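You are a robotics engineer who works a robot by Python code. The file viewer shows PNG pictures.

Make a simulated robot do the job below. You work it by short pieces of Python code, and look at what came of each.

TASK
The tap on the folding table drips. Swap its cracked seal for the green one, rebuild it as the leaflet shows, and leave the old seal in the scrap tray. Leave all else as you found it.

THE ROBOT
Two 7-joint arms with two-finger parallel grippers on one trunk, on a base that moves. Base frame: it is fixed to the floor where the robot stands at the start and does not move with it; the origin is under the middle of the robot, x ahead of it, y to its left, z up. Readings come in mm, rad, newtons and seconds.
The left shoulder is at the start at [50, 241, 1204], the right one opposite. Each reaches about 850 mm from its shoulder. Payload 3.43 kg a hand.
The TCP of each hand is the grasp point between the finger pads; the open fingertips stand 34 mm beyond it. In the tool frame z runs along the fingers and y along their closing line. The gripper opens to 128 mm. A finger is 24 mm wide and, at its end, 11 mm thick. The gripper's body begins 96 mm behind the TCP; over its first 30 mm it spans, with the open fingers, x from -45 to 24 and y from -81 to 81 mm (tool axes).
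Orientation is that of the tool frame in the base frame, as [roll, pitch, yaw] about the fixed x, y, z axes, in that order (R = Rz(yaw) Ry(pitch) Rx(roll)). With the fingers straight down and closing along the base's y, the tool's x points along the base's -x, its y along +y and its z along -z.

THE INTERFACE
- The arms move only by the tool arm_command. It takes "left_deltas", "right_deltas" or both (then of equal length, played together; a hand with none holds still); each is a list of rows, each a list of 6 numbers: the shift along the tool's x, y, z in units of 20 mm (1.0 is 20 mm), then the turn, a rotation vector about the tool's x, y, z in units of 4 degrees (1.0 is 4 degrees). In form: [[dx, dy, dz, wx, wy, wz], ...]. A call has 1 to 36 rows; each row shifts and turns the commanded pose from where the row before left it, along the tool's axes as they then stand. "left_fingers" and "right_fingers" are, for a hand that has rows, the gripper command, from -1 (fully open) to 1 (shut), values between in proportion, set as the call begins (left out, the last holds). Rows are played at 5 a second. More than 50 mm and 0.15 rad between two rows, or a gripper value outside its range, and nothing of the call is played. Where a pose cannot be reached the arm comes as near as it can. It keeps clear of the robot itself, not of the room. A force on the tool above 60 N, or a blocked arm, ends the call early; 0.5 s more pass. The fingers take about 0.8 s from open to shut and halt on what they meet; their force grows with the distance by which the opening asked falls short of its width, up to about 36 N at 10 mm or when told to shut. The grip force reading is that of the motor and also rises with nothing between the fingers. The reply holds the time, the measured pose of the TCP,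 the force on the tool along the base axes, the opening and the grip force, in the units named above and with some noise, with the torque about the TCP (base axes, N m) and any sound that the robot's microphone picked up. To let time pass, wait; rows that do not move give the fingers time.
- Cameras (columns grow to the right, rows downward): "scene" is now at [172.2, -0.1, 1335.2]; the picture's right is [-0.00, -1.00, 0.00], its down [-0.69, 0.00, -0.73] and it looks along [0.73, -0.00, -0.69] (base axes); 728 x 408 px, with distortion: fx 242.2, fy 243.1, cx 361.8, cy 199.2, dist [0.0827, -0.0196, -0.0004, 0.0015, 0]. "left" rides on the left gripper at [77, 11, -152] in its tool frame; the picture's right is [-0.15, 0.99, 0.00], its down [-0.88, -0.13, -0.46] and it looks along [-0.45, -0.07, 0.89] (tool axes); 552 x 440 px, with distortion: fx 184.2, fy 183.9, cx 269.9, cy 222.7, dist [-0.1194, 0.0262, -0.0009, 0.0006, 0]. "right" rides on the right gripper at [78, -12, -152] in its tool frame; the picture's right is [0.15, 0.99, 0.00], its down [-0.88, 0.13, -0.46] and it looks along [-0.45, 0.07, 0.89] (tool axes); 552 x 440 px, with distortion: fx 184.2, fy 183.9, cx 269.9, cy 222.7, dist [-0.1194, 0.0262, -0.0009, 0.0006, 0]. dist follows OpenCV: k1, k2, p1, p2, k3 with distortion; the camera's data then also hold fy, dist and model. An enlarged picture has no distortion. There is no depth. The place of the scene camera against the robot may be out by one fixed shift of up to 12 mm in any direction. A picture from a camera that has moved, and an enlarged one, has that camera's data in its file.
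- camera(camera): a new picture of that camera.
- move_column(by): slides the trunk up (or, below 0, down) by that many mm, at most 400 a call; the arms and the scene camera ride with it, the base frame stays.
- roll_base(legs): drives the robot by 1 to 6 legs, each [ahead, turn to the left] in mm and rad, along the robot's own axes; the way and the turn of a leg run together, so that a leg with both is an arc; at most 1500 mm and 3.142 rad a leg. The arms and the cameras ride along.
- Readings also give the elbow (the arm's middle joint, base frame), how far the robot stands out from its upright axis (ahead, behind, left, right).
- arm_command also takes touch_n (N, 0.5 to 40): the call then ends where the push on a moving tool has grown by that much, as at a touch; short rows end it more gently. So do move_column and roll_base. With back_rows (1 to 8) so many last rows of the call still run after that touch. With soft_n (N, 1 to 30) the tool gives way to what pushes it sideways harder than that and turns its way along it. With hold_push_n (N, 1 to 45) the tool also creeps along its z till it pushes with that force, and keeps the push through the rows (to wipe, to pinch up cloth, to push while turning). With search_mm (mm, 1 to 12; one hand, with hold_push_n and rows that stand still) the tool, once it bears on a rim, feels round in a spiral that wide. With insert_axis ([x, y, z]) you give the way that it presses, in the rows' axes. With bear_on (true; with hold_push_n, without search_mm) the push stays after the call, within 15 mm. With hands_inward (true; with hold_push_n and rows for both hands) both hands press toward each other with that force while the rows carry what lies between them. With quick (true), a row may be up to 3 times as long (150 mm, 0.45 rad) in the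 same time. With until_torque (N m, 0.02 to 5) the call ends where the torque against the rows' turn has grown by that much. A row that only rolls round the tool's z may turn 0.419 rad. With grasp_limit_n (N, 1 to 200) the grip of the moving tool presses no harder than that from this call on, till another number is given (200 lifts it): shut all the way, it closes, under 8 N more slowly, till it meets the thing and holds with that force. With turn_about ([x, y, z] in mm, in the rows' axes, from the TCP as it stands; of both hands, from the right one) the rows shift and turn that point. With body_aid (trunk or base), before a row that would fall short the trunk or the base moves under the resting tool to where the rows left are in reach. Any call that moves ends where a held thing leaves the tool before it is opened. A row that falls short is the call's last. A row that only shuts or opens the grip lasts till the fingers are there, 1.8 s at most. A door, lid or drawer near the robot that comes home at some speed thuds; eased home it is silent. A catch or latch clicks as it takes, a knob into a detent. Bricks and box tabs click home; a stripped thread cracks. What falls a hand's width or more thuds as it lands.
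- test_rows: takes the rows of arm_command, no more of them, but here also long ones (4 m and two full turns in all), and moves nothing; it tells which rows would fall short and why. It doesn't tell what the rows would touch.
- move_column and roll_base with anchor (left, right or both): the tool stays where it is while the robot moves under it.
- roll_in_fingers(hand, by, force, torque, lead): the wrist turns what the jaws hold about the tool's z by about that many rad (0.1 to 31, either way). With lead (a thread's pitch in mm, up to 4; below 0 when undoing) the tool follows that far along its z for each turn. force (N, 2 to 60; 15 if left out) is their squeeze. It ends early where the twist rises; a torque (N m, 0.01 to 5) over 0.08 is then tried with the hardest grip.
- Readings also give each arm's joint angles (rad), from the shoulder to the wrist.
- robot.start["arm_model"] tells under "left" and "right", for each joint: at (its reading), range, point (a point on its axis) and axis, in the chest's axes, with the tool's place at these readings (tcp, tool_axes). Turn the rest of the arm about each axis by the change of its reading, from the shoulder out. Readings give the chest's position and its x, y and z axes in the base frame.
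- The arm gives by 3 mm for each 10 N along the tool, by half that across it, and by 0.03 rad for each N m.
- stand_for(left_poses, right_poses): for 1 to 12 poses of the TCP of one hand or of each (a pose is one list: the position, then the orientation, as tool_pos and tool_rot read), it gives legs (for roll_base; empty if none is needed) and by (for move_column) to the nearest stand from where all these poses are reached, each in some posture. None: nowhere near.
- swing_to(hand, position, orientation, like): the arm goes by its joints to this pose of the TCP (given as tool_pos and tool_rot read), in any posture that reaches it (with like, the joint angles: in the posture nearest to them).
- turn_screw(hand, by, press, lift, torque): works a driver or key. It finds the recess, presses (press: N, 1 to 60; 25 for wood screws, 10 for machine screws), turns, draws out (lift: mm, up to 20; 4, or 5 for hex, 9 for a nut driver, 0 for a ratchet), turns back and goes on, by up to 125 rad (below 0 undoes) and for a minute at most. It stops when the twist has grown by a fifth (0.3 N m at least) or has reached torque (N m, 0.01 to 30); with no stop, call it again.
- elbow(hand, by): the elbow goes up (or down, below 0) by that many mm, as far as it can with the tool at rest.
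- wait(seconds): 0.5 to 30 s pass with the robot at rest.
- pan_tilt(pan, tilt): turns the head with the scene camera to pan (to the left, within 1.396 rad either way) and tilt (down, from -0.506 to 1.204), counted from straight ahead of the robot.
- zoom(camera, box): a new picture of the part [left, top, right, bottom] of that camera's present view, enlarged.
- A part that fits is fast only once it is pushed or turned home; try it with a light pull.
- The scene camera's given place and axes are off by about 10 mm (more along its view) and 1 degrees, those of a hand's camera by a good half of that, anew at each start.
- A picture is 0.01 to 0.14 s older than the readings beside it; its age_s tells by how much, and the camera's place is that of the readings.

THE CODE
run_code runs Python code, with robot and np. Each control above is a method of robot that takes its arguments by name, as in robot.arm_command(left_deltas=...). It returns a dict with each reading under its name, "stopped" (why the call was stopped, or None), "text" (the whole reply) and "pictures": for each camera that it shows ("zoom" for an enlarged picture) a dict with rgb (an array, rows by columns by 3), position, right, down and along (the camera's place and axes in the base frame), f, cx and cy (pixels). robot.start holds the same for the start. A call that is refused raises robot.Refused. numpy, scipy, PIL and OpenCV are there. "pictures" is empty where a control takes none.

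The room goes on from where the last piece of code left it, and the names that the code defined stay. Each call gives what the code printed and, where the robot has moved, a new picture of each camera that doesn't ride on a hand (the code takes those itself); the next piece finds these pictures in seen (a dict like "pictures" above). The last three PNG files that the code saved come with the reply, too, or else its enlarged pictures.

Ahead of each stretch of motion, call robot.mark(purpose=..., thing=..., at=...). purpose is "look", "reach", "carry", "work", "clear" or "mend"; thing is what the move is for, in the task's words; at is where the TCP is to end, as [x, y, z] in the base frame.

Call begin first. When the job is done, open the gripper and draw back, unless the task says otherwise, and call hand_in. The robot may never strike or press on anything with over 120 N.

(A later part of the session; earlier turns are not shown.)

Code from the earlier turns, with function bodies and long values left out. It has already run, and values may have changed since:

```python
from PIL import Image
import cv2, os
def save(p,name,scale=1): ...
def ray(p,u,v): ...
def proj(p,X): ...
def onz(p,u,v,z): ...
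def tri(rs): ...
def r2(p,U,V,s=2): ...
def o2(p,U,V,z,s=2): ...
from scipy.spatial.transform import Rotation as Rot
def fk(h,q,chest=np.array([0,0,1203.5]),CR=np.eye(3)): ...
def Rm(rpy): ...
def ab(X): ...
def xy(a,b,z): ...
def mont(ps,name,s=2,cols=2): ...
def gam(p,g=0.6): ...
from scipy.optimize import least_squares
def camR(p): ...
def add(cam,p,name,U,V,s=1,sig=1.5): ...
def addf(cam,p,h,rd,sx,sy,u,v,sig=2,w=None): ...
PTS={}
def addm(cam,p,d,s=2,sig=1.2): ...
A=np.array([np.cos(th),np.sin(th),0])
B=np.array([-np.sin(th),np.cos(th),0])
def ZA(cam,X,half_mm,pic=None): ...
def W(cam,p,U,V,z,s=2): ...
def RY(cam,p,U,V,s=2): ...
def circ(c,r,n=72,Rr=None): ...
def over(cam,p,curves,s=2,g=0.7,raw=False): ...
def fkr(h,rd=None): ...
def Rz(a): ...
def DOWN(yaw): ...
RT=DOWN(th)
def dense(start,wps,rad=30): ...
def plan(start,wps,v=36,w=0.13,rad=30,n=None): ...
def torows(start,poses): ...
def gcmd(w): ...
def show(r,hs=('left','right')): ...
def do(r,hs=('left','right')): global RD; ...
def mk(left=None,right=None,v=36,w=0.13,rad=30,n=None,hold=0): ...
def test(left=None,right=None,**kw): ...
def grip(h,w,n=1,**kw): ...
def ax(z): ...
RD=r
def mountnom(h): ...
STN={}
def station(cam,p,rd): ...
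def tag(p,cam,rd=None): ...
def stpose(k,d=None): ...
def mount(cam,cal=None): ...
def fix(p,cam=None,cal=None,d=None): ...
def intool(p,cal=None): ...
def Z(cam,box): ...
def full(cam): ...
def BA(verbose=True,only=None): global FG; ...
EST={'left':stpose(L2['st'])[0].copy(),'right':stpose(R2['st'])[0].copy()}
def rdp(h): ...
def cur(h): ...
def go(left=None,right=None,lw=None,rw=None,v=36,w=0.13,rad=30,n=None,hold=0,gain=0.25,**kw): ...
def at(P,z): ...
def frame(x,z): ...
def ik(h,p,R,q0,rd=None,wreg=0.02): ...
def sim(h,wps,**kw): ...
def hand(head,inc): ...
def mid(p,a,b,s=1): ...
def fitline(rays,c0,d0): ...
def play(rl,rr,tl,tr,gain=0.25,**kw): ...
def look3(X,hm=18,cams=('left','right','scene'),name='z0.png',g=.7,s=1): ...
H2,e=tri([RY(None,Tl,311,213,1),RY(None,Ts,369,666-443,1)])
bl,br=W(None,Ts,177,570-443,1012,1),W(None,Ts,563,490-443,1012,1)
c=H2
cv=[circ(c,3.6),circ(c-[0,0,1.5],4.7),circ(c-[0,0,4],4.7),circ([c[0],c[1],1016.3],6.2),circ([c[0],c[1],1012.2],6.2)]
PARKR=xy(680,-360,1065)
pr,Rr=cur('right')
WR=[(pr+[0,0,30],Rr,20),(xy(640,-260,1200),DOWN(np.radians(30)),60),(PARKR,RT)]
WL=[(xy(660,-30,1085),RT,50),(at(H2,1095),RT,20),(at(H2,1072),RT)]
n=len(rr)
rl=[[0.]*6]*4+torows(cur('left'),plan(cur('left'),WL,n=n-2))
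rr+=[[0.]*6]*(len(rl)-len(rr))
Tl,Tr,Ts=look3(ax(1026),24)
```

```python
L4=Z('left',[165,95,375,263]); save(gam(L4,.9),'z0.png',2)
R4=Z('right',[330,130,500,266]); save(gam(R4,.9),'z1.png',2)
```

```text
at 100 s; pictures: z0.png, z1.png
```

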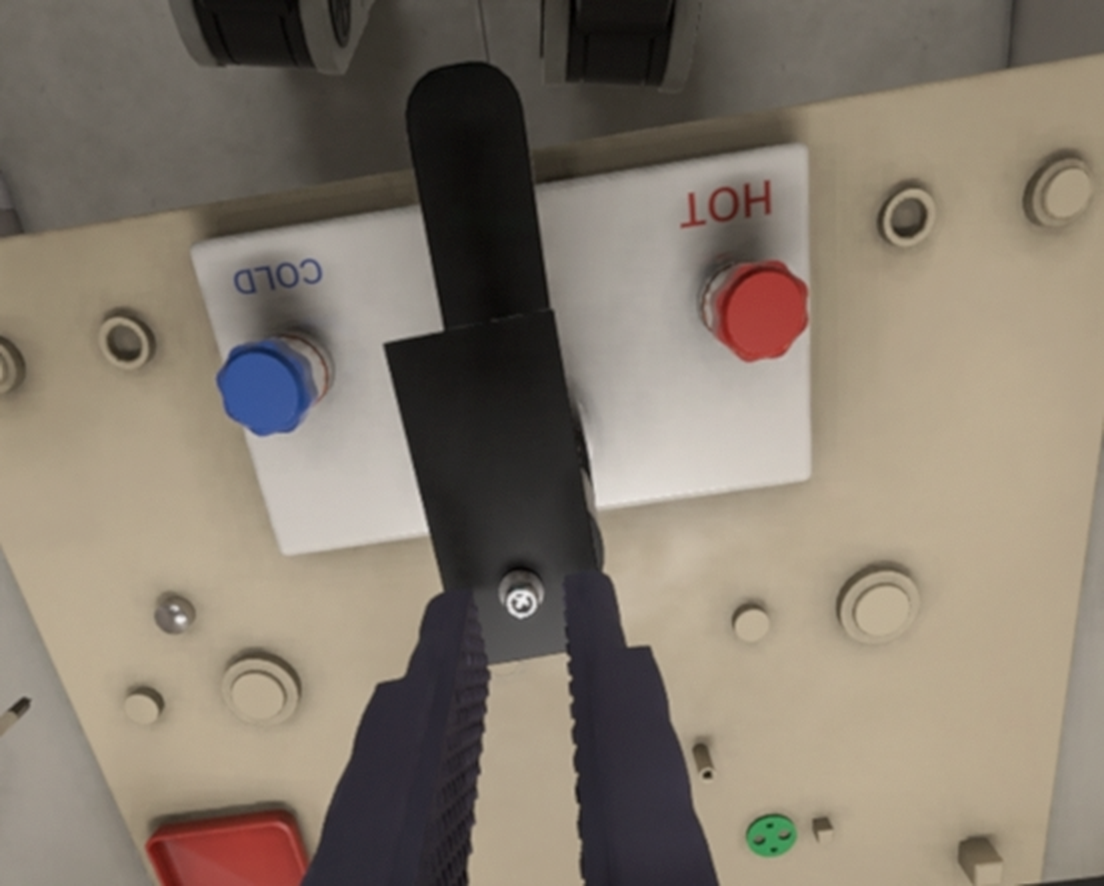

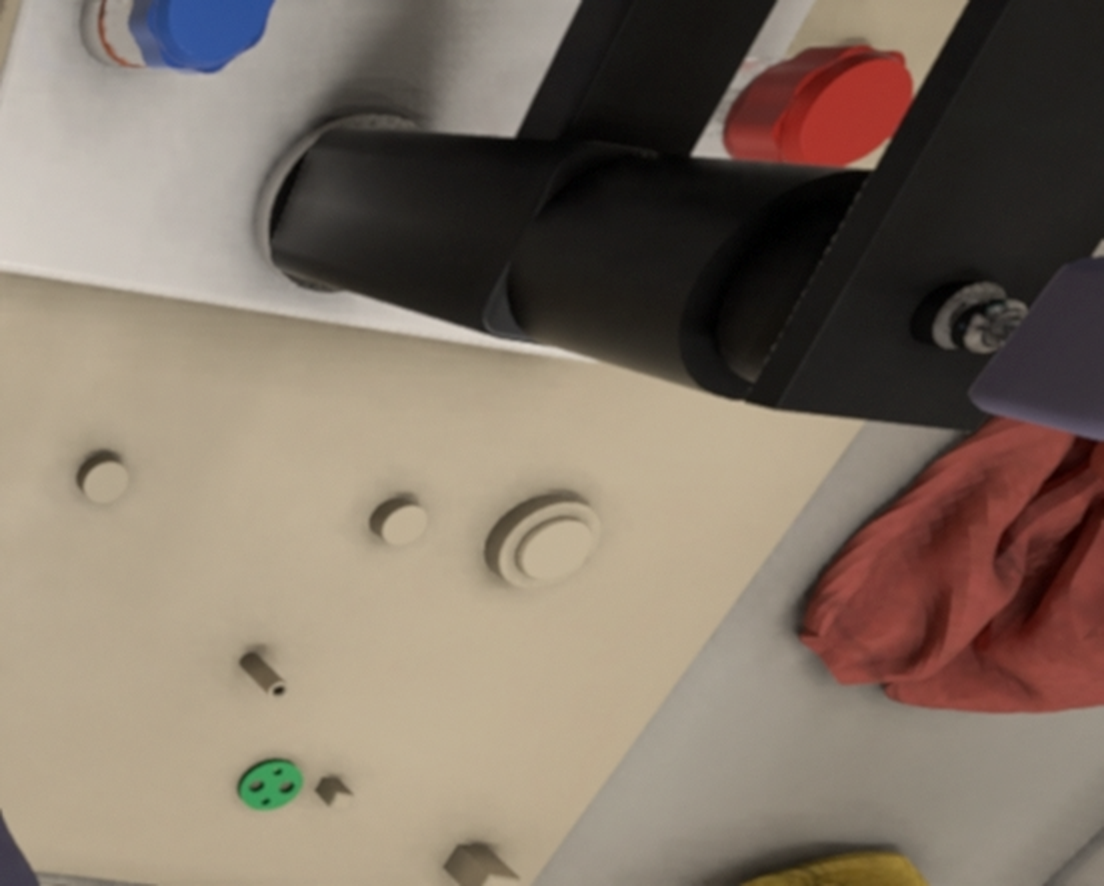

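```python
addm('left',L4,dict(ringR=(125,342),blue=(261,388),red=(766,312),ringL=(908,216),stepFL=(1067,193),baseBR=(284,556),baseBL=(811,480),postR=(142,708),stepR=(259,697),postL=(751,624),stepL=(881,611),tube=(707,774),seal=(771,836),sq=(824,835)))
addm('right',R4,dict(red=(856,108),postM=(107,483),postL=(406,524),stepL=(557,549),tube=(278,689),seal=(271,785),sq=(343,796)))
add('left',Tl,'screw2',276,215,1,1.5); add('scene',Ts,'screw2',364,659-443,1,1.5); add('right',Tr,'screw2',975-728,206,1,4)
addf('left',Tl,'left',RD,1,-1,163,180);addf('left',Tl,'left',RD,1,1,374,149)
BA(only=['screw2','screw','seal','sq','tube','postL','postM','red','blue'])
print(stpose(L4['st'])[0],rdp('left')[0],EST['left'])
def ortho(p,c,half,res=0.2,rot=None,q=None):
    n=int(half/res); g=np.arange(-n,n+1)*res; U,V=np.meshgrid(g,g)
    e1,e2=(-B,-A) if rot is None else rot
    X=np.array(c)+U[...,None]*e1+V[...,None]*e2
    uv=proj(q or fix(p),X.reshape(-1,3)).reshape(len(g),len(g),2).astype(np.float32)
    return cv2.remap(p['rgb'],uv[...,0],uv[...,1],cv2.INTER_CUBIC,borderMode=cv2.BORDER_REPLICATE)
PTS['HOT']=W(None,L4,728,203,PTS['baseBL'][2]); PTS['COLD']=W(None,L4,278,277,PTS['baseBL'][2])
LM={'HOT':20,'COLD':22,'red':14,'blue':14,'ringL':13,'ringR':13,'stepR':17,'stepL':18,'postL':10,'postR':10,'baseBL':10,'baseBR':10}
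LM['red']=LM['blue']=17
def feat(im):
    g=cv2.GaussianBlur(np.log(im.astype(np.float32)+8),(0,0),1.6)
    return np.concatenate([cv2.Sobel(g,cv2.CV_32F,1,0),cv2.Sobel(g,cv2.CV_32F,0,1)],2)
TPL={}; ims=[]
for k,hf in LM.items():
    p=ZA('left',PTS[k],hf+8); im=ortho(p,PTS[k],hf); TPL[k]=feat(im); ims.append(cv2.resize(im,(200,200)))
mont(ims,'z0.png',1,6)
def match(F,T):
    s=sum(cv2.matchTemplate(np.ascontiguousarray(F[...,i]),np.ascontiguousarray(T[...,i]),cv2.TM_CCORR) for i in range(6))
    nF=cv2.matchTemplate((F**2).sum(2),np.ones(T.shape[:2],np.float32),cv2.TM_CCORR)
    s=s/np.sqrt(np.maximum(nF,1e-6)*(T**2).sum()); j,i=np.unravel_index(s.argmax(),s.shape)
    if not(0<i<s.shape[1]-1 and 0<j<s.shape[0]-1): return None,0
    du=.5*(s[j,i-1]-s[j,i+1])/(s[j,i-1]-2*s[j,i]+s[j,i+1]); dv=.5*(s[j-1,i]-s[j+1,i])/(s[j-1,i]-2*s[j,i]+s[j+1,i])
    return np.array([i+du-(s.shape[1]-1)/2,j+dv-(s.shape[0]-1)/2]),float(s.max())
def locate(h='left',skip=(),verbose=True,setest=True):
    f=full(h); ob=[]
    for k,hf in LM.items():
        if k in skip: continue
        q=fix(f); X=PTS[k]; dv=X-q['position']
        if dv@q['along']/np.linalg.norm(dv)<.5: continue
        uv=proj(q,X)
        if not(15<uv[0]<537 and 15<uv[1]<290): continue
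        p=ZA(h,X,hf+8); o,sc=match(feat(ortho(p,X,hf+5)),TPL[k])
        if o is None or sc<.62: continue
        ob.append((k,p,proj(fix(p),X-B*o[0]*.2-A*o[1]*.2),sc))
    if len(ob)<3: print('locate: too few',[o[0] for o in ob]); return None
    def res(d):
        r=[d/np.array([.8,.8,.8,.001,.001,.001])]
        for k,p,uv,sc in ob:
            q=fix(p,None,None,d); r.append((proj(q,PTS[k])-uv)/p['f']*((PTS[k]-q['position'])@q['along'])/.15)
        return np.concatenate(r)
    s=least_squares(res,STN[f['st']]['d'],loss='soft_l1',x_scale='jac'); STN[f['st']]['d']=s.x
    t,R=stpose(f['st'])
    if verbose: print('locate',h,t,'(reading',rdp(h)[0],'EST',EST[h],') n',len(ob),'rms mm',round(.15*np.sqrt(np.mean(s.fun[6:]**2)),2),'z_ax',R[:,2].round(4).tolist())
    if setest: EST[h]=t.copy()
    return t,R
locate()
```

```text
scene [-1.82  0.99  5.13] [-0.46 -0.22  0.01] sd [0.55 0.64 0.6 ] [0.07 0.07 0.07]
left [  3.54  -2.27 -11.35] [0.14 0.73 0.32] sd [0.3  0.38 0.62] [0.07 0.07 0.06]
right [-0.8  -1.31 16.97] [-0.52  0.2  -0.1 ] sd [0.29 0.36 0.55] [0.07 0.07 0.06]
finger [11.8   0.84 34.09] cost 66.3 n 430
('left', 23) [-0.25 -0.11 -0.08] [ 0.15  0.   -0.09]
('right', 24) [0.62 0.15 0.15] [ 0.09 -0.05 -0.73]
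blue [610.93 -54.48 884.91] ab [ 569.91 -226.74] sd [0.52 0.49 0.88]
postL [712.64 181.75 800.31] ab [734.87 -29.42] sd [0.53 0.52 1.02]
postM [751.7   51.36 800.31] ab [ 735.04 -165.53] sd [0.5  0.5  0.87]
red [556.48 127.79 884.93] ab [569.8  -36.52] sd [0.47 0.48 0.87]
screw [ 626.5    49.48 1020.53] ab [ 614.52 -131.57] sd [0.33 0.29 0.63]
screw2 [ 627.22   49.62 1022.02] ab [ 615.26 -131.64] sd [0.38 0.33 0.77]
seal [852.65 231.33 794.56] ab [883.2 -21.9] sd [1.1  0.92 1.68]
sq [840.76 259.44 804.3 ] ab [879.84   8.44] sd [0.92 0.73 1.33]
tube [798.92 174.1  817.52] ab [815.36 -61.4 ] sd [0.7  0.57 1.1 ]
[(('scene', 3), 'red', [-0.2, -2.7])]
[ 626.3    50.83 1072.36] [ 626.1   50.9 1072.6] [ 626.65   49.93 1072.15]
locate left [ 626.29   50.85 1072.35] (reading [ 626.1   50.9 1072.6] EST [ 626.65   49.93 1072.15] ) n 12 rms mm 0.01 z_ax [0.0043, 0.0009, -1.0]
at 100 s; pictures: z0.png
```

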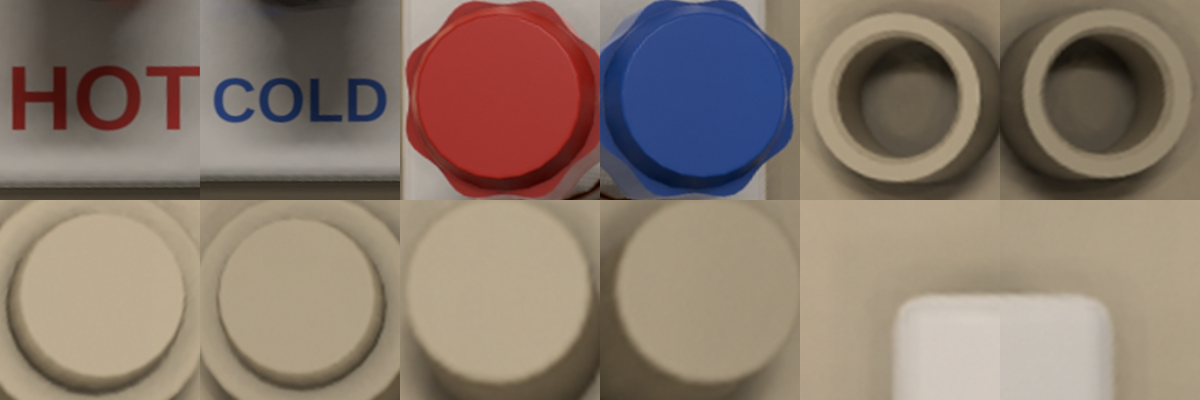

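```python
go(left=[(np.array([626.8,49.6,1051.4]),RT)],v=7,gain=0)
locate()
Tl,Tr,Ts=look3(ax(1020),20)
```

```text
rows [6]
t 101.8 stopped: None | base [321.3, -59.6, 0.106] chest z 1205.3
 left: pos [ 628.2   49.6 1051. ] z_ax [-0.007, -0.001, -1.0] yaw 16.76 F [-1.4, 0.4, -0.1] T [0.03, -0.01, 0.01] w 20.2 gf 0.0 elbow_ab [ 670.  163. 1286.] q [1.87, 0.52, -1.58, 2.14, 1.87, -1.55, 1.82]
  ["left joints allow a turn about the tool's z of: [4.887, -1.222]"]
   left reading-target [ 1.4  0.  -0.4] EST [ 626.8   49.6 1051.4]
locate left [ 628.59   49.91 1050.36] (reading [ 628.2   49.6 1051. ] EST [ 626.8   49.6 1051.4] ) n 12 rms mm 0.03 z_ax [-0.0059, -0.0006, -1.0]
at 102 s; pictures: scene, z0.png
```

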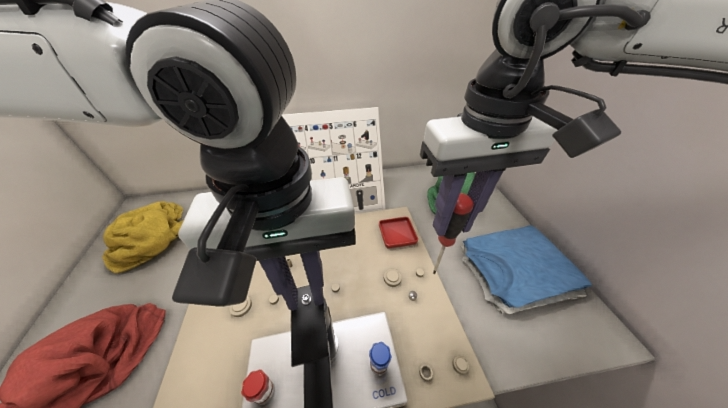

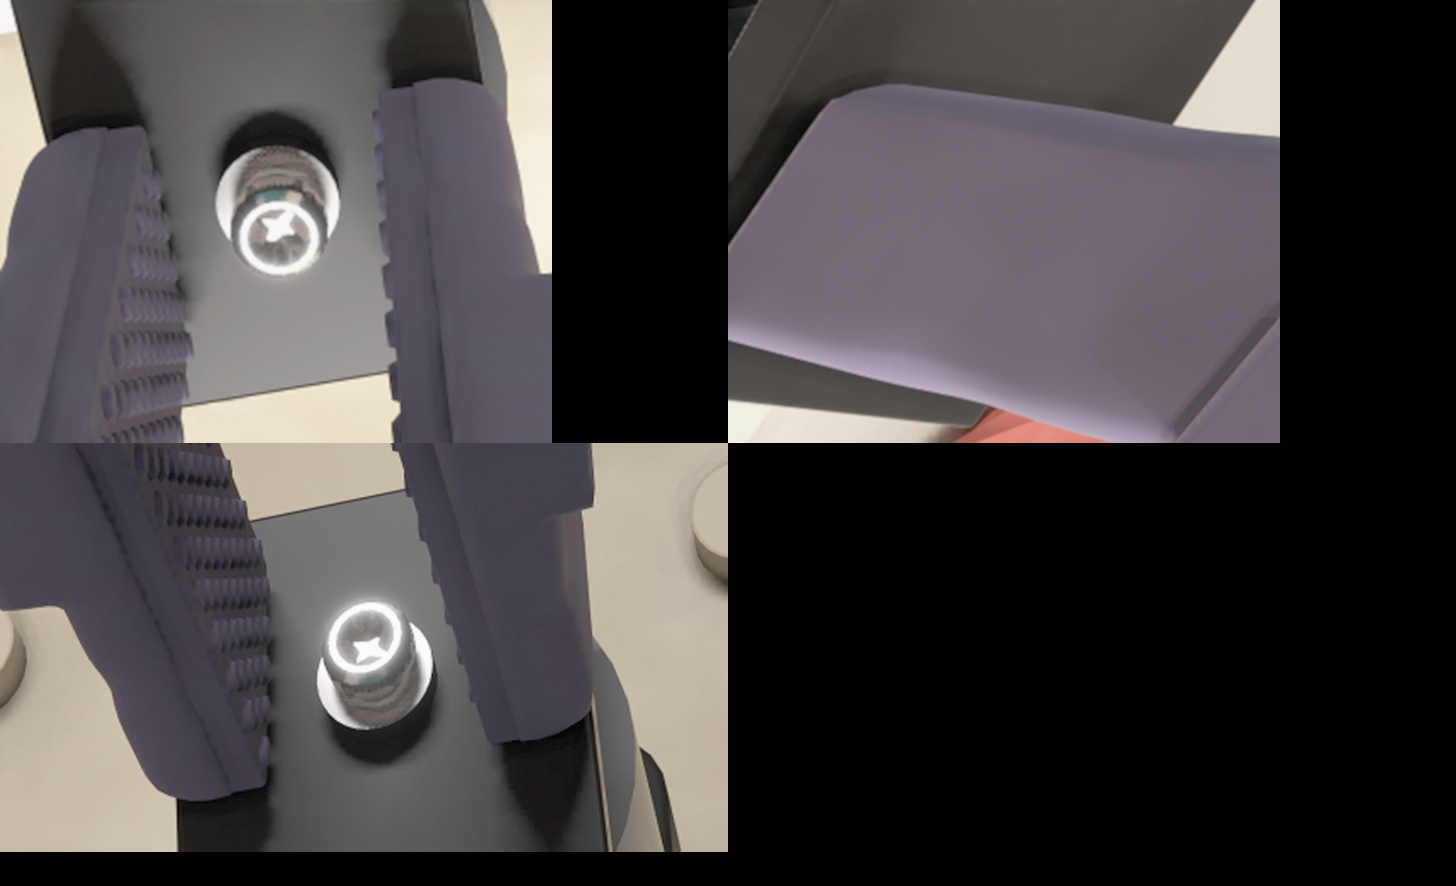

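```python
go(left=[(np.array([626.8,49.6,1051.6]),RT)],v=2,gain=0)
locate()
```

```text
rows [4]
t 102.7 stopped: None | base [321.3, -59.6, 0.106] chest z 1205.3
 left: pos [ 625.5   49.1 1051.6] z_ax [0.003, -0.001, -1.0] yaw 16.36 F [-0.4, -0.5, 0.4] T [0.01, 0.02, -0.01] w 20.2 gf 0.1 elbow_ab [ 669.  162. 1288.] q [1.87, 0.51, -1.58, 2.16, 1.86, -1.54, 1.82]
  ["left joints allow a turn about the tool's z of: [4.887, -1.222]"]
   left reading-target [-1.3 -0.5  0. ] EST [ 626.8   49.6 1051.6]
locate left [ 626.45   49.12 1051.47] (reading [ 625.5   49.1 1051.6] EST [ 626.8   49.6 1051.6] ) n 12 rms mm 0.03 z_ax [0.0039, 0.0001, -1.0]
at 103 s; pictures: scene, 230_zoom.png, 231_zoom.png, 232_zoom.png
```

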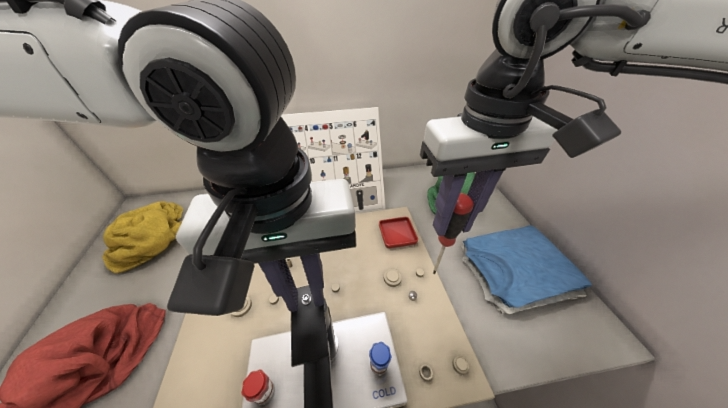

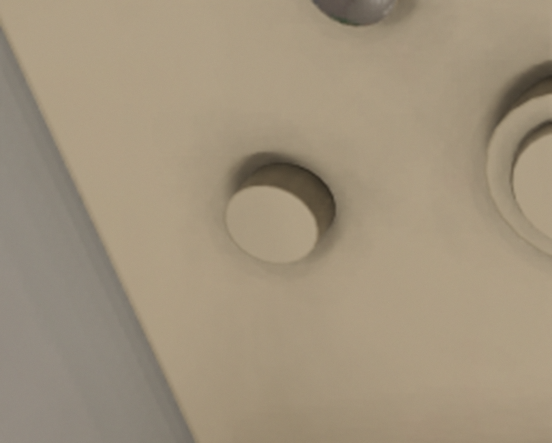

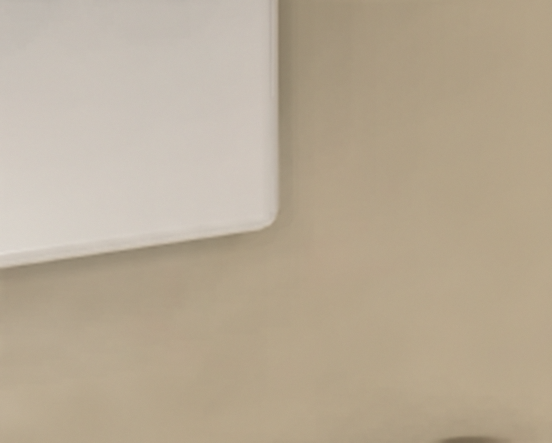

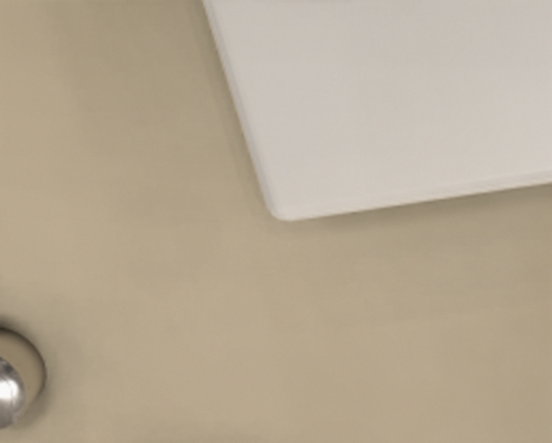

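```python
robot.mark(purpose="work",thing="the lever's screw",at=[626.6,49.5,1056])
r=do(robot.roll_in_fingers(hand='left',by=-12.6,force=15,lead=-0.8),['left'])
Tl,Tr,Ts=look3(ax(1022),22)
```

```text
t 156.2 stopped: None | base [321.3, -59.6, 0.106] chest z 1205.2
 left: pos [ 627.    49.4 1054.2] z_ax [0.009, -0.004, -1.0] yaw 19.17 F [-0.2, 0.1, 0.0] T [0.0, 0.01, -0.02] w 14.9 gf 0.0 elbow_ab [ 682.  157. 1233.] q [1.64, 0.49, -1.34, 2.15, 1.76, -1.75, 1.92]
  ['fingers rolled: -12.601', 'strokes: 5']
at 156 s; pictures: scene, z0.png
```

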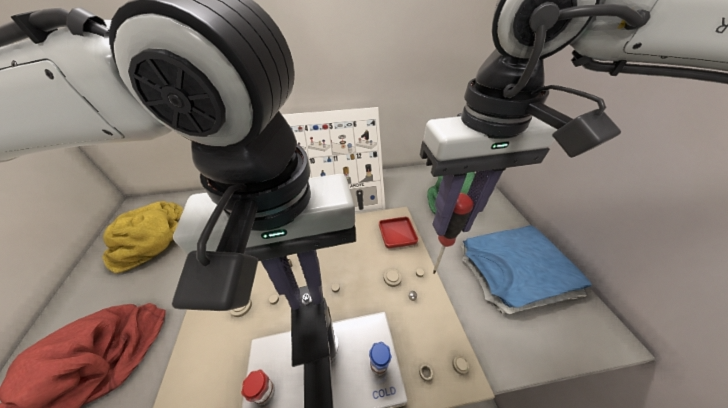

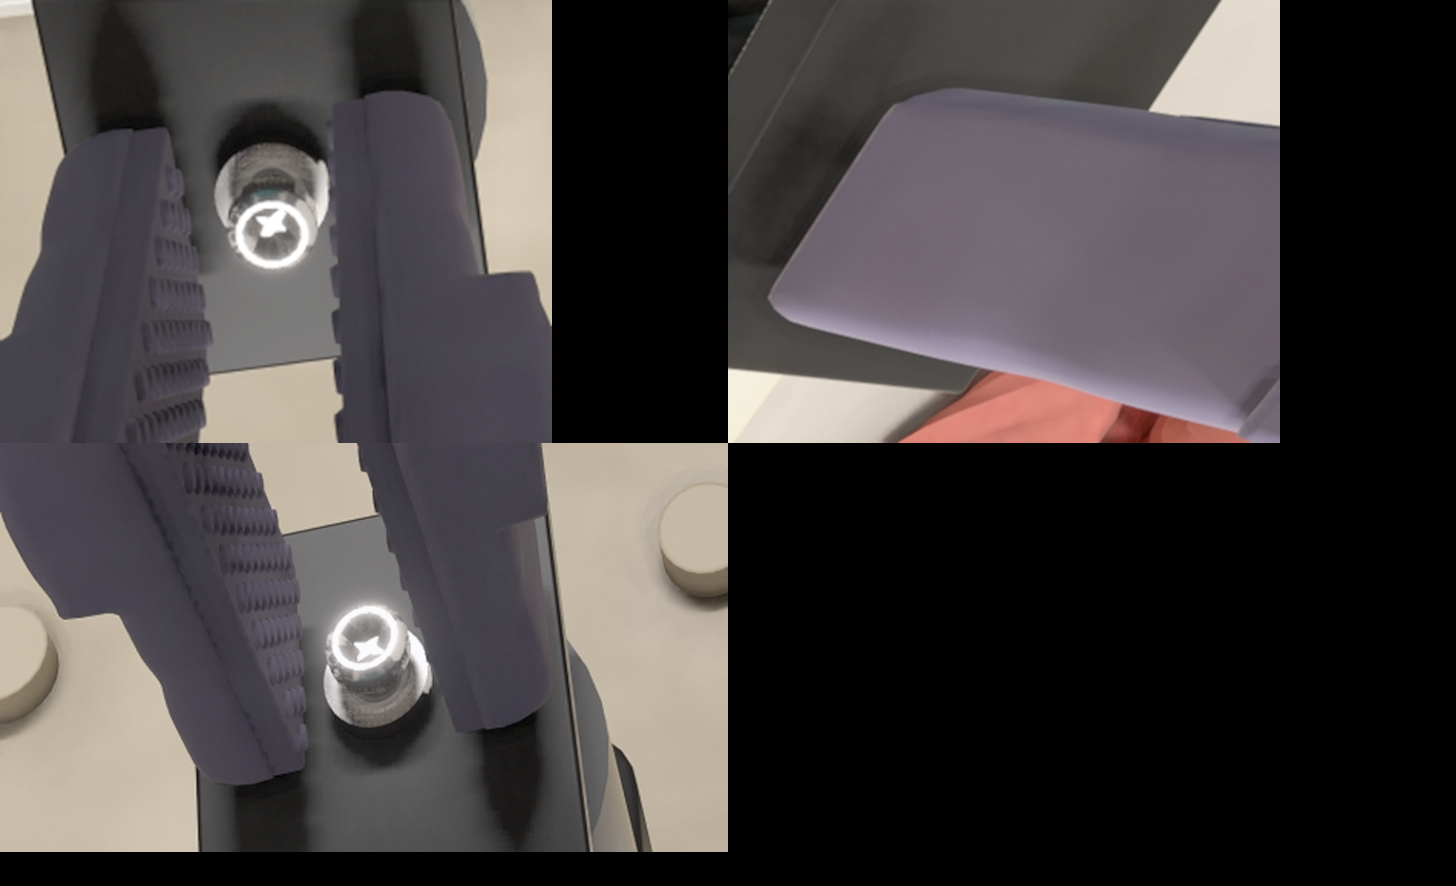

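```python
def quiet():
    Image.new('RGB',(8,8)).save('q.png')
locate()
print(W(None,Tl,272,234,1023.6,1),W(None,Ts,365,636-443,1023.6,1))
print(W(None,Tl,272,196,1016.3,1),W(None,Ts,376,675-443,1016.3,1)); quiet()
```

```text
locate left [ 627.38   49.12 1054.53] (reading [ 627.    49.4 1054.2] EST [ 626.45   49.12 1051.47] ) n 12 rms mm 0.03 z_ax [0.0084, -0.0032, -1.0]
[ 627.29   49.29 1023.6 ] [ 627.35   49.34 1023.6 ]
[ 626.38   49.   1016.3 ] [ 626.21   48.96 1016.3 ]
at 156 s; pictures: q.png
```

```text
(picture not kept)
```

```python
go(left=[(np.array([626.9,49.3,1052.4]),DOWN(np.radians(19)))],v=2,gain=0)
locate()
r=do(robot.roll_in_fingers(hand='left',by=-19,force=15,lead=-0.8),['left'])
locate()
Tl,Tr,Ts=look3(ax(1024),22)
```

```text
rows [4]
t 157.1 stopped: None | base [321.3, -59.6, 0.106] chest z 1205.2
 left: pos [ 626.2   49.2 1052.6] z_ax [0.002, -0.003, -1.0] yaw 19.11 F [0.1, -0.9, 1.0] T [-0.01, -0.01, 0.0] w 14.9 gf 0.0 elbow_ab [ 682.  156. 1226.] q [1.64, 0.49, -1.34, 2.15, 1.76, -1.75, 1.92]
  ["left joints allow a turn about the tool's z of: [4.887, -1.047]"]
   left reading-target [-0.7 -0.1  0.2] EST [ 626.9   49.3 1052.4]
locate left [ 626.59   48.91 1052.36] (reading [ 626.2   49.2 1052.6] EST [ 626.9   49.3 1052.4] ) n 12 rms mm 0.04 z_ax [0.0002, -0.0041, -1.0]
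t 172.9 stopped: it has come off its thread and is still held | base [321.3, -59.6, 0.106] chest z 1205.6
 left: pos [ 627.3   49.5 1057.7] z_ax [0.002, 0.005, -1.0] yaw 59.11 F [0.0, -0.5, -0.8] T [-0.03, 0.01, -0.01] w 8.0 gf 25.6 elbow_ab [ 684.  155. 1247.] q [1.69, 0.49, -1.38, 2.15, 1.79, -1.73, 2.61]
  ['fingers rolled: -3.84', 'strokes: 2', 'stopped: it has come off its thread and is still held']
locate left [ 627.23   49.73 1057.68] (reading [ 627.3   49.5 1057.7] EST [ 626.59   48.91 1052.36] ) n 10 rms mm 0.18 z_ax [0.0026, 0.0017, -1.0]
at 173 s; pictures: scene, z0.png
```

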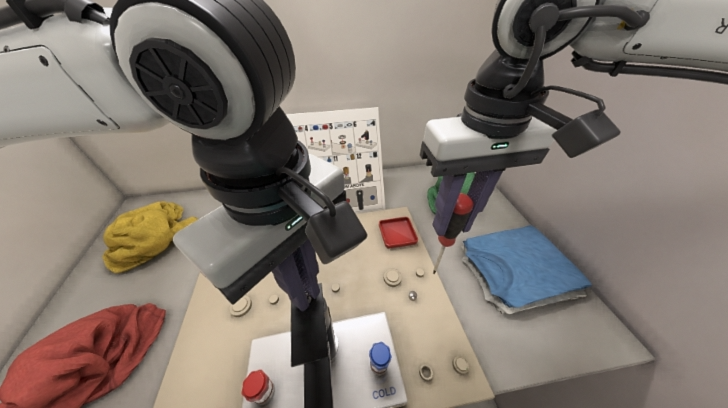

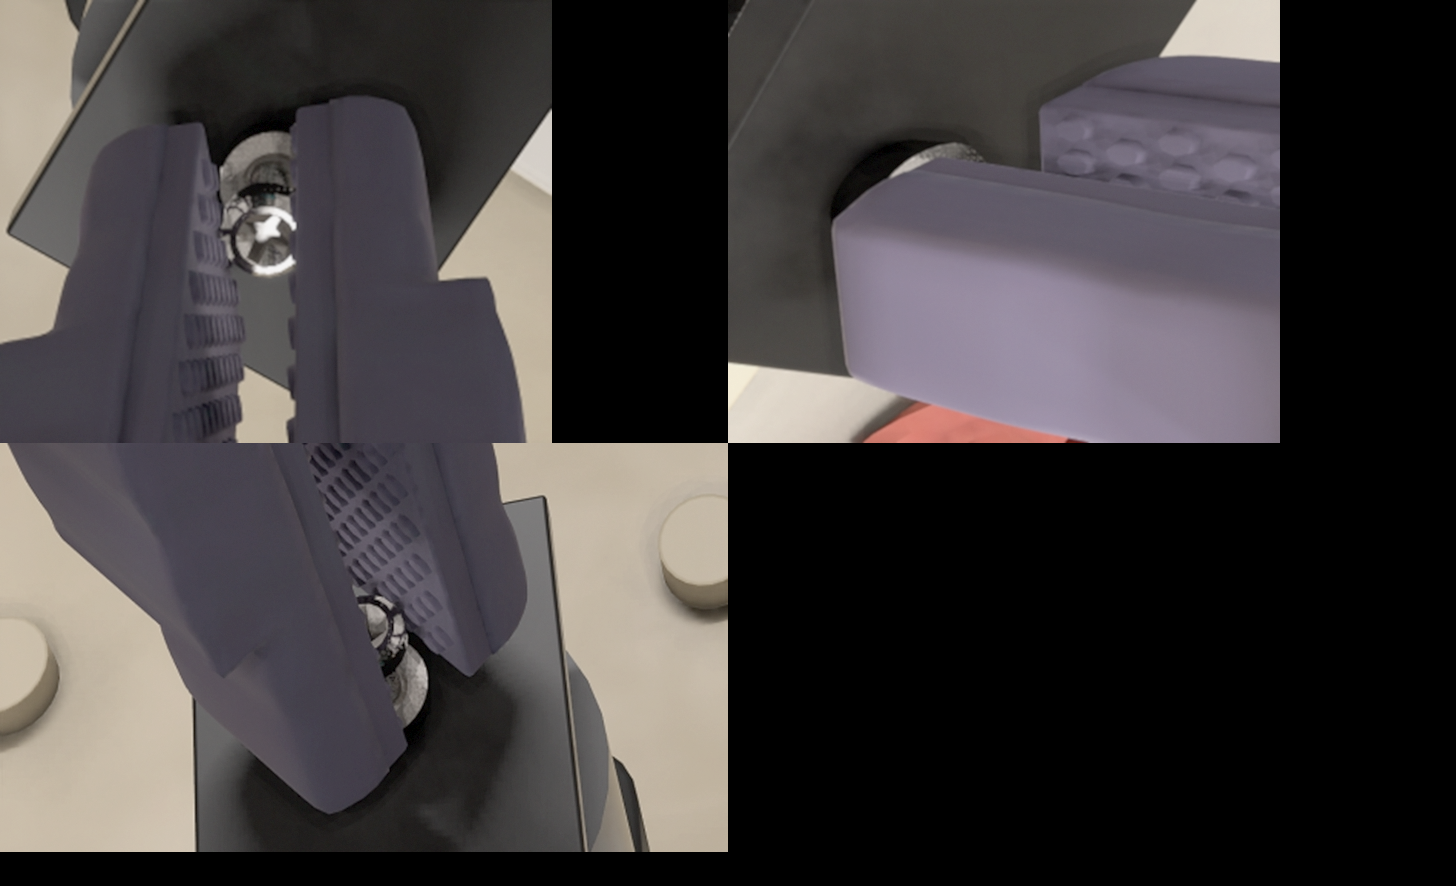

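```python
CMD={h:[EST[h].copy(),rdp(h)[1]] for h in('left','right')}; CMD['right'][1]=RT.copy()
FINE={'left':False,'right':False}
def cur(h): return (EST[h].copy() if FINE[h] else CMD[h][0].copy()),CMD[h][1].copy()
def resync(h): CMD[h]=[rdp(h)[0],rdp(h)[1]]; EST[h]=rdp(h)[0]; FINE[h]=False
def after(h,start,tg,r,hard=False):
    CMD[h]=[CMD[h][0]+(np.array(tg[0],float)-start[0]),tg[1].copy()]; FINE[h]=False
    p,R=rdp(h); e=p-CMD[h][0]; er=Rot.from_matrix(R@CMD[h][1].T).as_rotvec()
    if r['stopped'] or hard or np.linalg.norm(e)>4.5:
        if np.linalg.norm(e[:2])>3: CMD[h][0]=p.copy()
        else: CMD[h][0][2]=p[2]
        if np.linalg.norm(er)>.015: CMD[h][1]=R
    elif np.linalg.norm(r[h+'_contact_force'])<2.5:
        CMD[h][0]+=0.2*e; CMD[h][1]=Rot.from_rotvec(er*(.15 if np.linalg.norm(er)<.015 else 1)).as_matrix()@CMD[h][1]
    EST[h]=CMD[h][0].copy(); print('  ',h,'reading-target',p-tg[0],'rot err mrad',1000*er)
def go(left=None,right=None,lw=None,rw=None,v=36,w=0.13,rad=30,n=None,hold=0,gain=None,lead=None,**kw):
    a=mk(left,right,v,w,rad,n,hold)
    if lead:
        for h,k in lead.items(): a[h+'_deltas']=[[0.]*6]*k+a[h+'_deltas']
        m=max(len(x) for x in a.values()); a={k:x+[[0.]*6]*(m-len(x)) for k,x in a.items()}
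    if lw is not None: a['left_fingers']=gcmd(lw)
    if rw is not None: a['right_fingers']=gcmd(rw)
    hs=[h for h in('left','right') if h+'_deltas' in a]; s={h:cur(h) for h in hs}
    print('rows',len(a[hs[0]+'_deltas']))
    r=do(robot.arm_command(**a,**kw),hs)
    for h,wp in(('left',left),('right',right)):
        if wp is not None: after(h,s[h],wp[-1],r,'hold_push_n' in kw)
    return r
def loc(h='left',**kw):
    x=locate(h,**kw)
    if x is not None: FINE[h]=True
    return x
def show(r,hs=('left','right')):
    print('t',r['clock'],'STOPPED: '+r['stopped'] if r['stopped'] else '','chest z',r['chest position'][2])
    for h in hs:
        p=np.array(r[h+'_tool_pos']); R=Rm(r[h+'_tool_rot']); e=ab(r[h+'_elbow'])
        print(f" {h}: pos {p} z_ax {np.round(R[:,2],3).tolist()} yaw {np.degrees(np.arctan2(-R[1,0],-R[0,0])):.2f} F {r[h+'_contact_force']} T {r[h+'_ft_torque']} w {r[h+'_gripper_width']} gf {r[h+'_gripper_force']} elbow_ab {e.round(0)} q {np.round(r[h+'_joint angles'],2).tolist()}")
    known=('clock','left_','right_','trunk travel','robot x','stands out','chest','head pan','left joints allow','right joints allow','stopped')
    ex=[l for l in r['text'].split('\n') if not l.startswith(known)]
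    if ex: print(' ',ex)
robot.mark(purpose="carry",thing="the lever's screw",at=at(PTS['tube'],853).tolist())
go(left=[(np.array([627.0,49.5,1078.]),DOWN(np.radians(59))),(np.array([627.0,49.5,1092.]),DOWN(np.radians(45)))],v=7,rad=0,lw=0)
loc()
Tl,Tr,Ts=look3(ax(1045),28)
```

```text
rows 8
t 174.7  chest z 1206.3
 left: pos [ 626.4   49.  1090.2] z_ax [-0.0, -0.001, -1.0] yaw 45.01 F [0.5, 0.7, 0.1] T [0.06, 0.0, 0.01] w 8.0 gf 26.1 elbow_ab [ 677.  157. 1271.] q [1.78, 0.49, -1.35, 2.11, 1.9, -1.74, 2.34]
   left reading-target [-0.6 -0.5 -1.8] rot err mrad [-1.13  0.29  0.19]
locate left [ 627.     49.85 1091.76] (reading [ 626.4   49.  1090.2] EST [ 626.88   49.4  1091.64] ) n 11 rms mm 0.12 z_ax [0.0002, -0.0018, -1.0]
at 175 s; pictures: scene, z0.png
```

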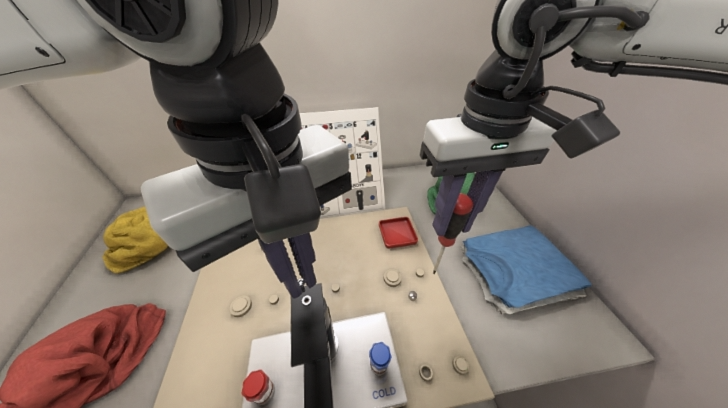

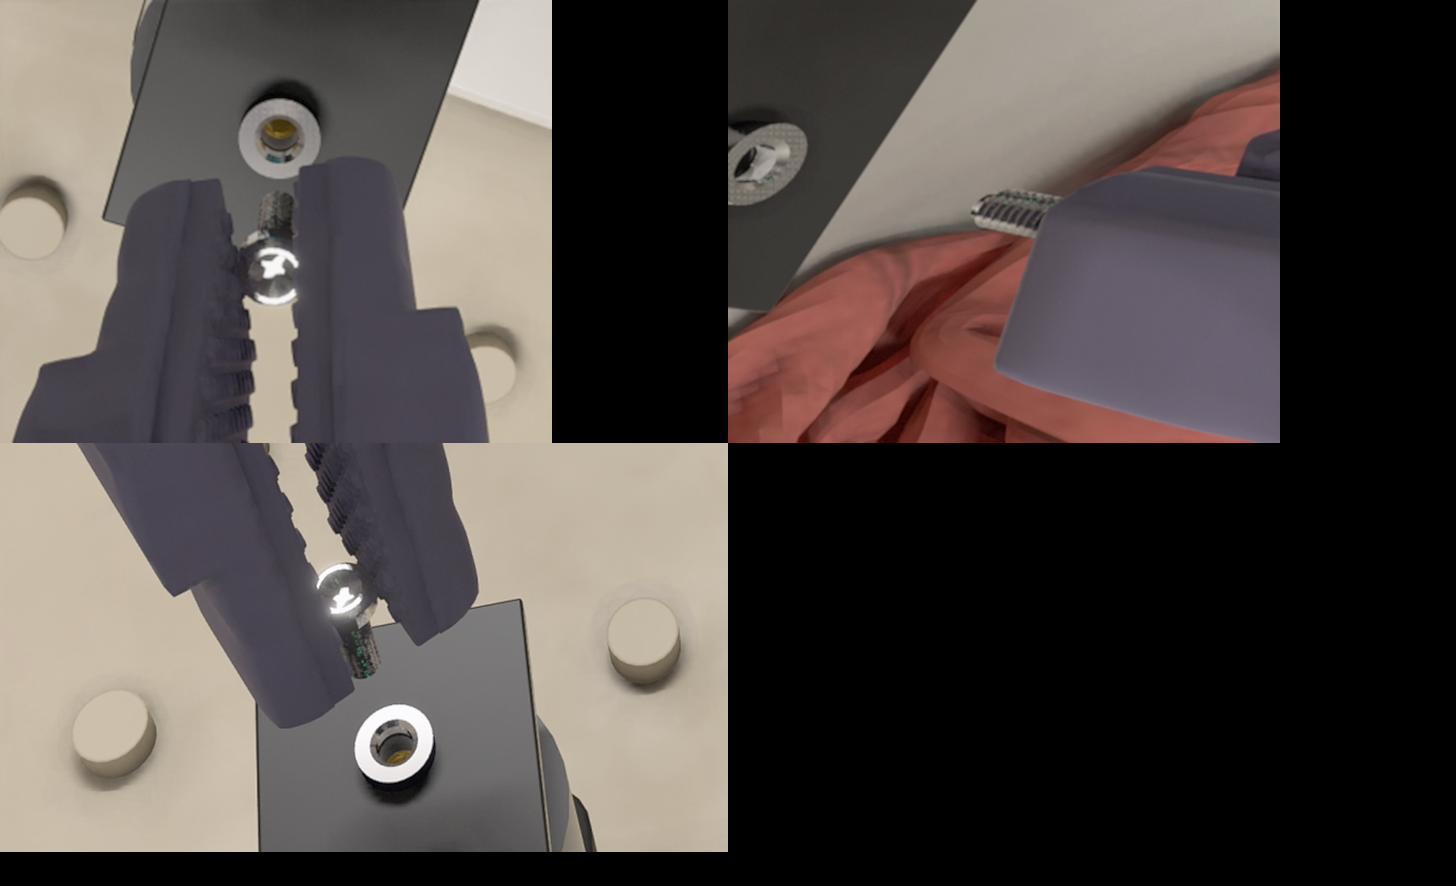

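```python
tp,e=tri([RY(None,Tl,276,208,1),RY(None,Tr,990-728,210,1),RY(None,Ts,365,665-443,1)])
hd,e2=tri([RY(None,Tl,272,275,1),RY(None,Ts,340,589-443,1)])
t_,R_=stpose(Tl['st']); print('tip',tp,e,'in tool',R_.T@(tp-t_)); print('head',hd,e2,'in tool',R_.T@(hd-t_))
print('head own, z=30.3',(lambda o,d:o+d*(30.3-o[2])/d[2])(*ray(intool(Tl),272,275)))
print('shank dia',np.linalg.norm(W(None,Tl,259,212,tp[2],1)-W(None,Tl,294,212,tp[2],1)))
print('boss',tri([RY(None,Tl,280,138,1),RY(None,Ts,395,743-443,1),RY(None,Tr,764-728,164,1)]),'hole dia',np.linalg.norm(W(None,Ts,370,743-443,1016.3,1)-W(None,Ts,418,743-443,1016.3,1)))
Tb=ZA('scene',PTS['tube'],14); im=ortho(Tb,PTS['tube'],8,0.04); Image.fromarray(im).save('z0.png')
TUBE=PTS['tube'][:2]
WL=[(xy(720,-90,1095),DOWN(np.radians(30)),60),(at(TUBE,960),RT,60),(at(TUBE,880),RT)]
sim('left',WL); test(WL)
```

```text
tip [ 626.37   49.33 1041.25] [0.3, 0.2, 0.2] in tool [ 0.75  0.14 50.51]
head [ 626.52   49.13 1063.07] [0.1, 0.1] in tool [ 0.81 -0.13 28.69]
head own, z=30.3 [ 0.13 -0.38 30.3 ]
shank dia 4.52617254540755
boss (array([ 625.95,   49.01, 1016.22]), [0.2, 0.1, 0.3]) hole dia 7.247375193207003
0 [ 1.77  0.51 -1.35  2.08  1.88 -1.76  2.27] err 0.0 elbow [ 676.  164. 1267.] wrist [ 627. -127. 1328.]
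3 [ 1.7   0.63 -1.37  1.87  1.76 -1.8   1.69] err 0.0 elbow [ 669.  196. 1245.] wrist [ 719.  -91. 1317.]
6 [ 1.57  0.66 -1.47  1.7   1.58 -1.67  1.3 ] err 0.0 elbow [ 668.  205. 1207.] wrist [ 786.  -70. 1238.]
9 [ 1.42  0.64 -1.55  1.57  1.45 -1.5   1.12] err 0.0 elbow [ 667.  199. 1166.] wrist [ 815.  -61. 1141.]
end [ 1.38  0.63 -1.57  1.55  1.41 -1.45  1.11] err 0.0 elbow [ 666.  197. 1155.] wrist [ 815.  -61. 1116.]
every row is in reach
at 175 s; pictures: scene, z0.png
```

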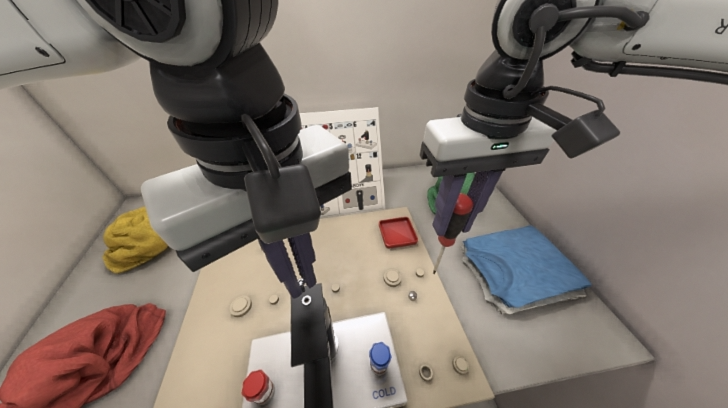

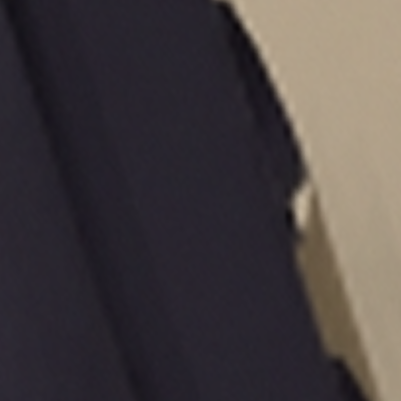

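```python
FINE['left']=False
WL=[(xy(720,-90,1095),DOWN(np.radians(30)),60),(at(TUBE,975),RT,50),(at(TUBE,876),RT)]
go(WL)
Tl,Tr,Ts=look3(at(TUBE,822),20)
```

```text
rows 13
t 177.8  chest z 1205.8
 left: pos [798.5 172.7 877.4] z_ax [-0.003, -0.0, -1.0] yaw 16.48 F [0.6, -0.5, 0.2] T [0.02, -0.03, 0.02] w 8.0 gf 25.9 elbow_ab [ 670.  196. 1157.] q [1.37, 0.63, -1.58, 1.54, 1.41, -1.44, 1.11]
   left reading-target [-0.42 -1.4   1.4 ] rot err mrad [-0.29  3.04 -2.13]
at 178 s; pictures: scene, z0.png
```

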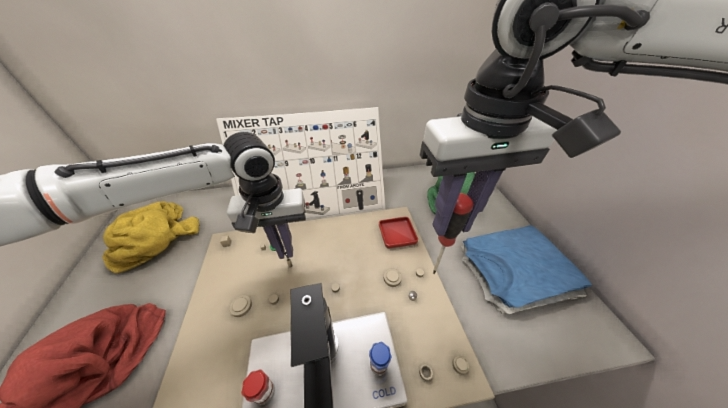

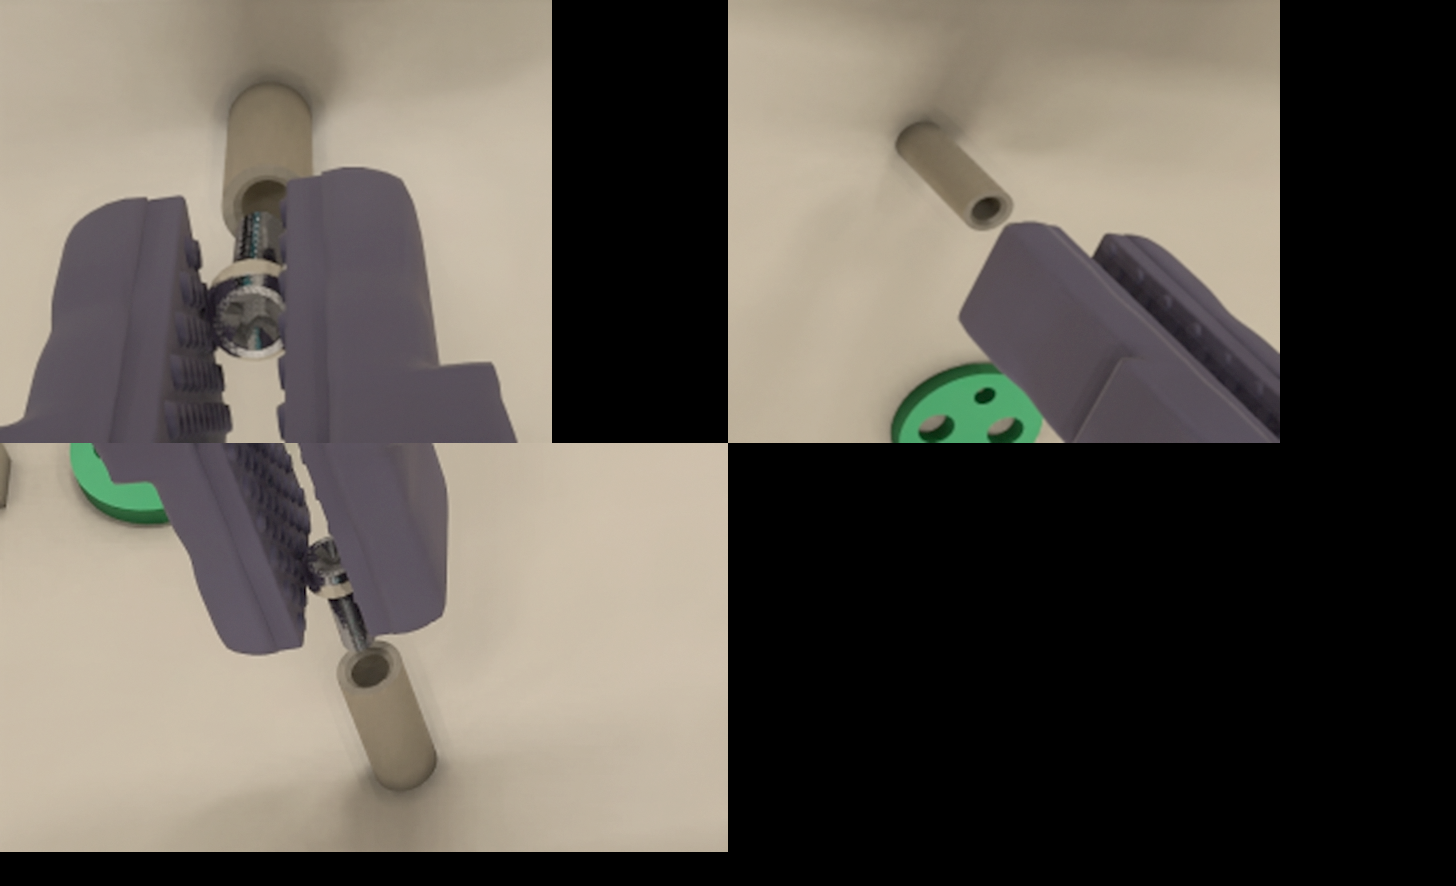

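```python
tb,e=tri([RY(None,Tl,268,212,1),RY(None,Ts,370,668-443,1)]); tp,e2=tri([RY(None,Tl,258,230,1),RY(None,Ts,356,638-443,1)])
print(tb,e,tp,e2,tp-tb)
t_,R_=stpose(Tl['st']); tip=t_+R_@[0.5,0,50.5]
print('own cam: tube on z',[ (z,W(None,Tl,268,212,z,1)-tip) for z in (816.5,817.5,818.5)], 'tip',tip)
cv=[circ(tb,4.6),circ(tb,2.7),circ(tp,2.2),circ([tb[0],tb[1],792.5],4.6)]
mont([over('left',Tl,cv,1.4),over('scene',Ts,cv,1.2)],'z0.png',1)
```

```text
[799.08 173.83 818.15] [0.2, 0.2] [796.48 172.54 830.34] [0.1, 0.1] [-2.6  -1.29 12.19]
own cam: tube on z [(816.5, array([  1.58,   1.14, -10.39])), (817.5, array([ 1.19,  1.1 , -9.39])), (818.5, array([ 0.81,  1.06, -8.39]))] tip [798.36 172.65 826.89]
at 178 s; pictures: z0.png
```

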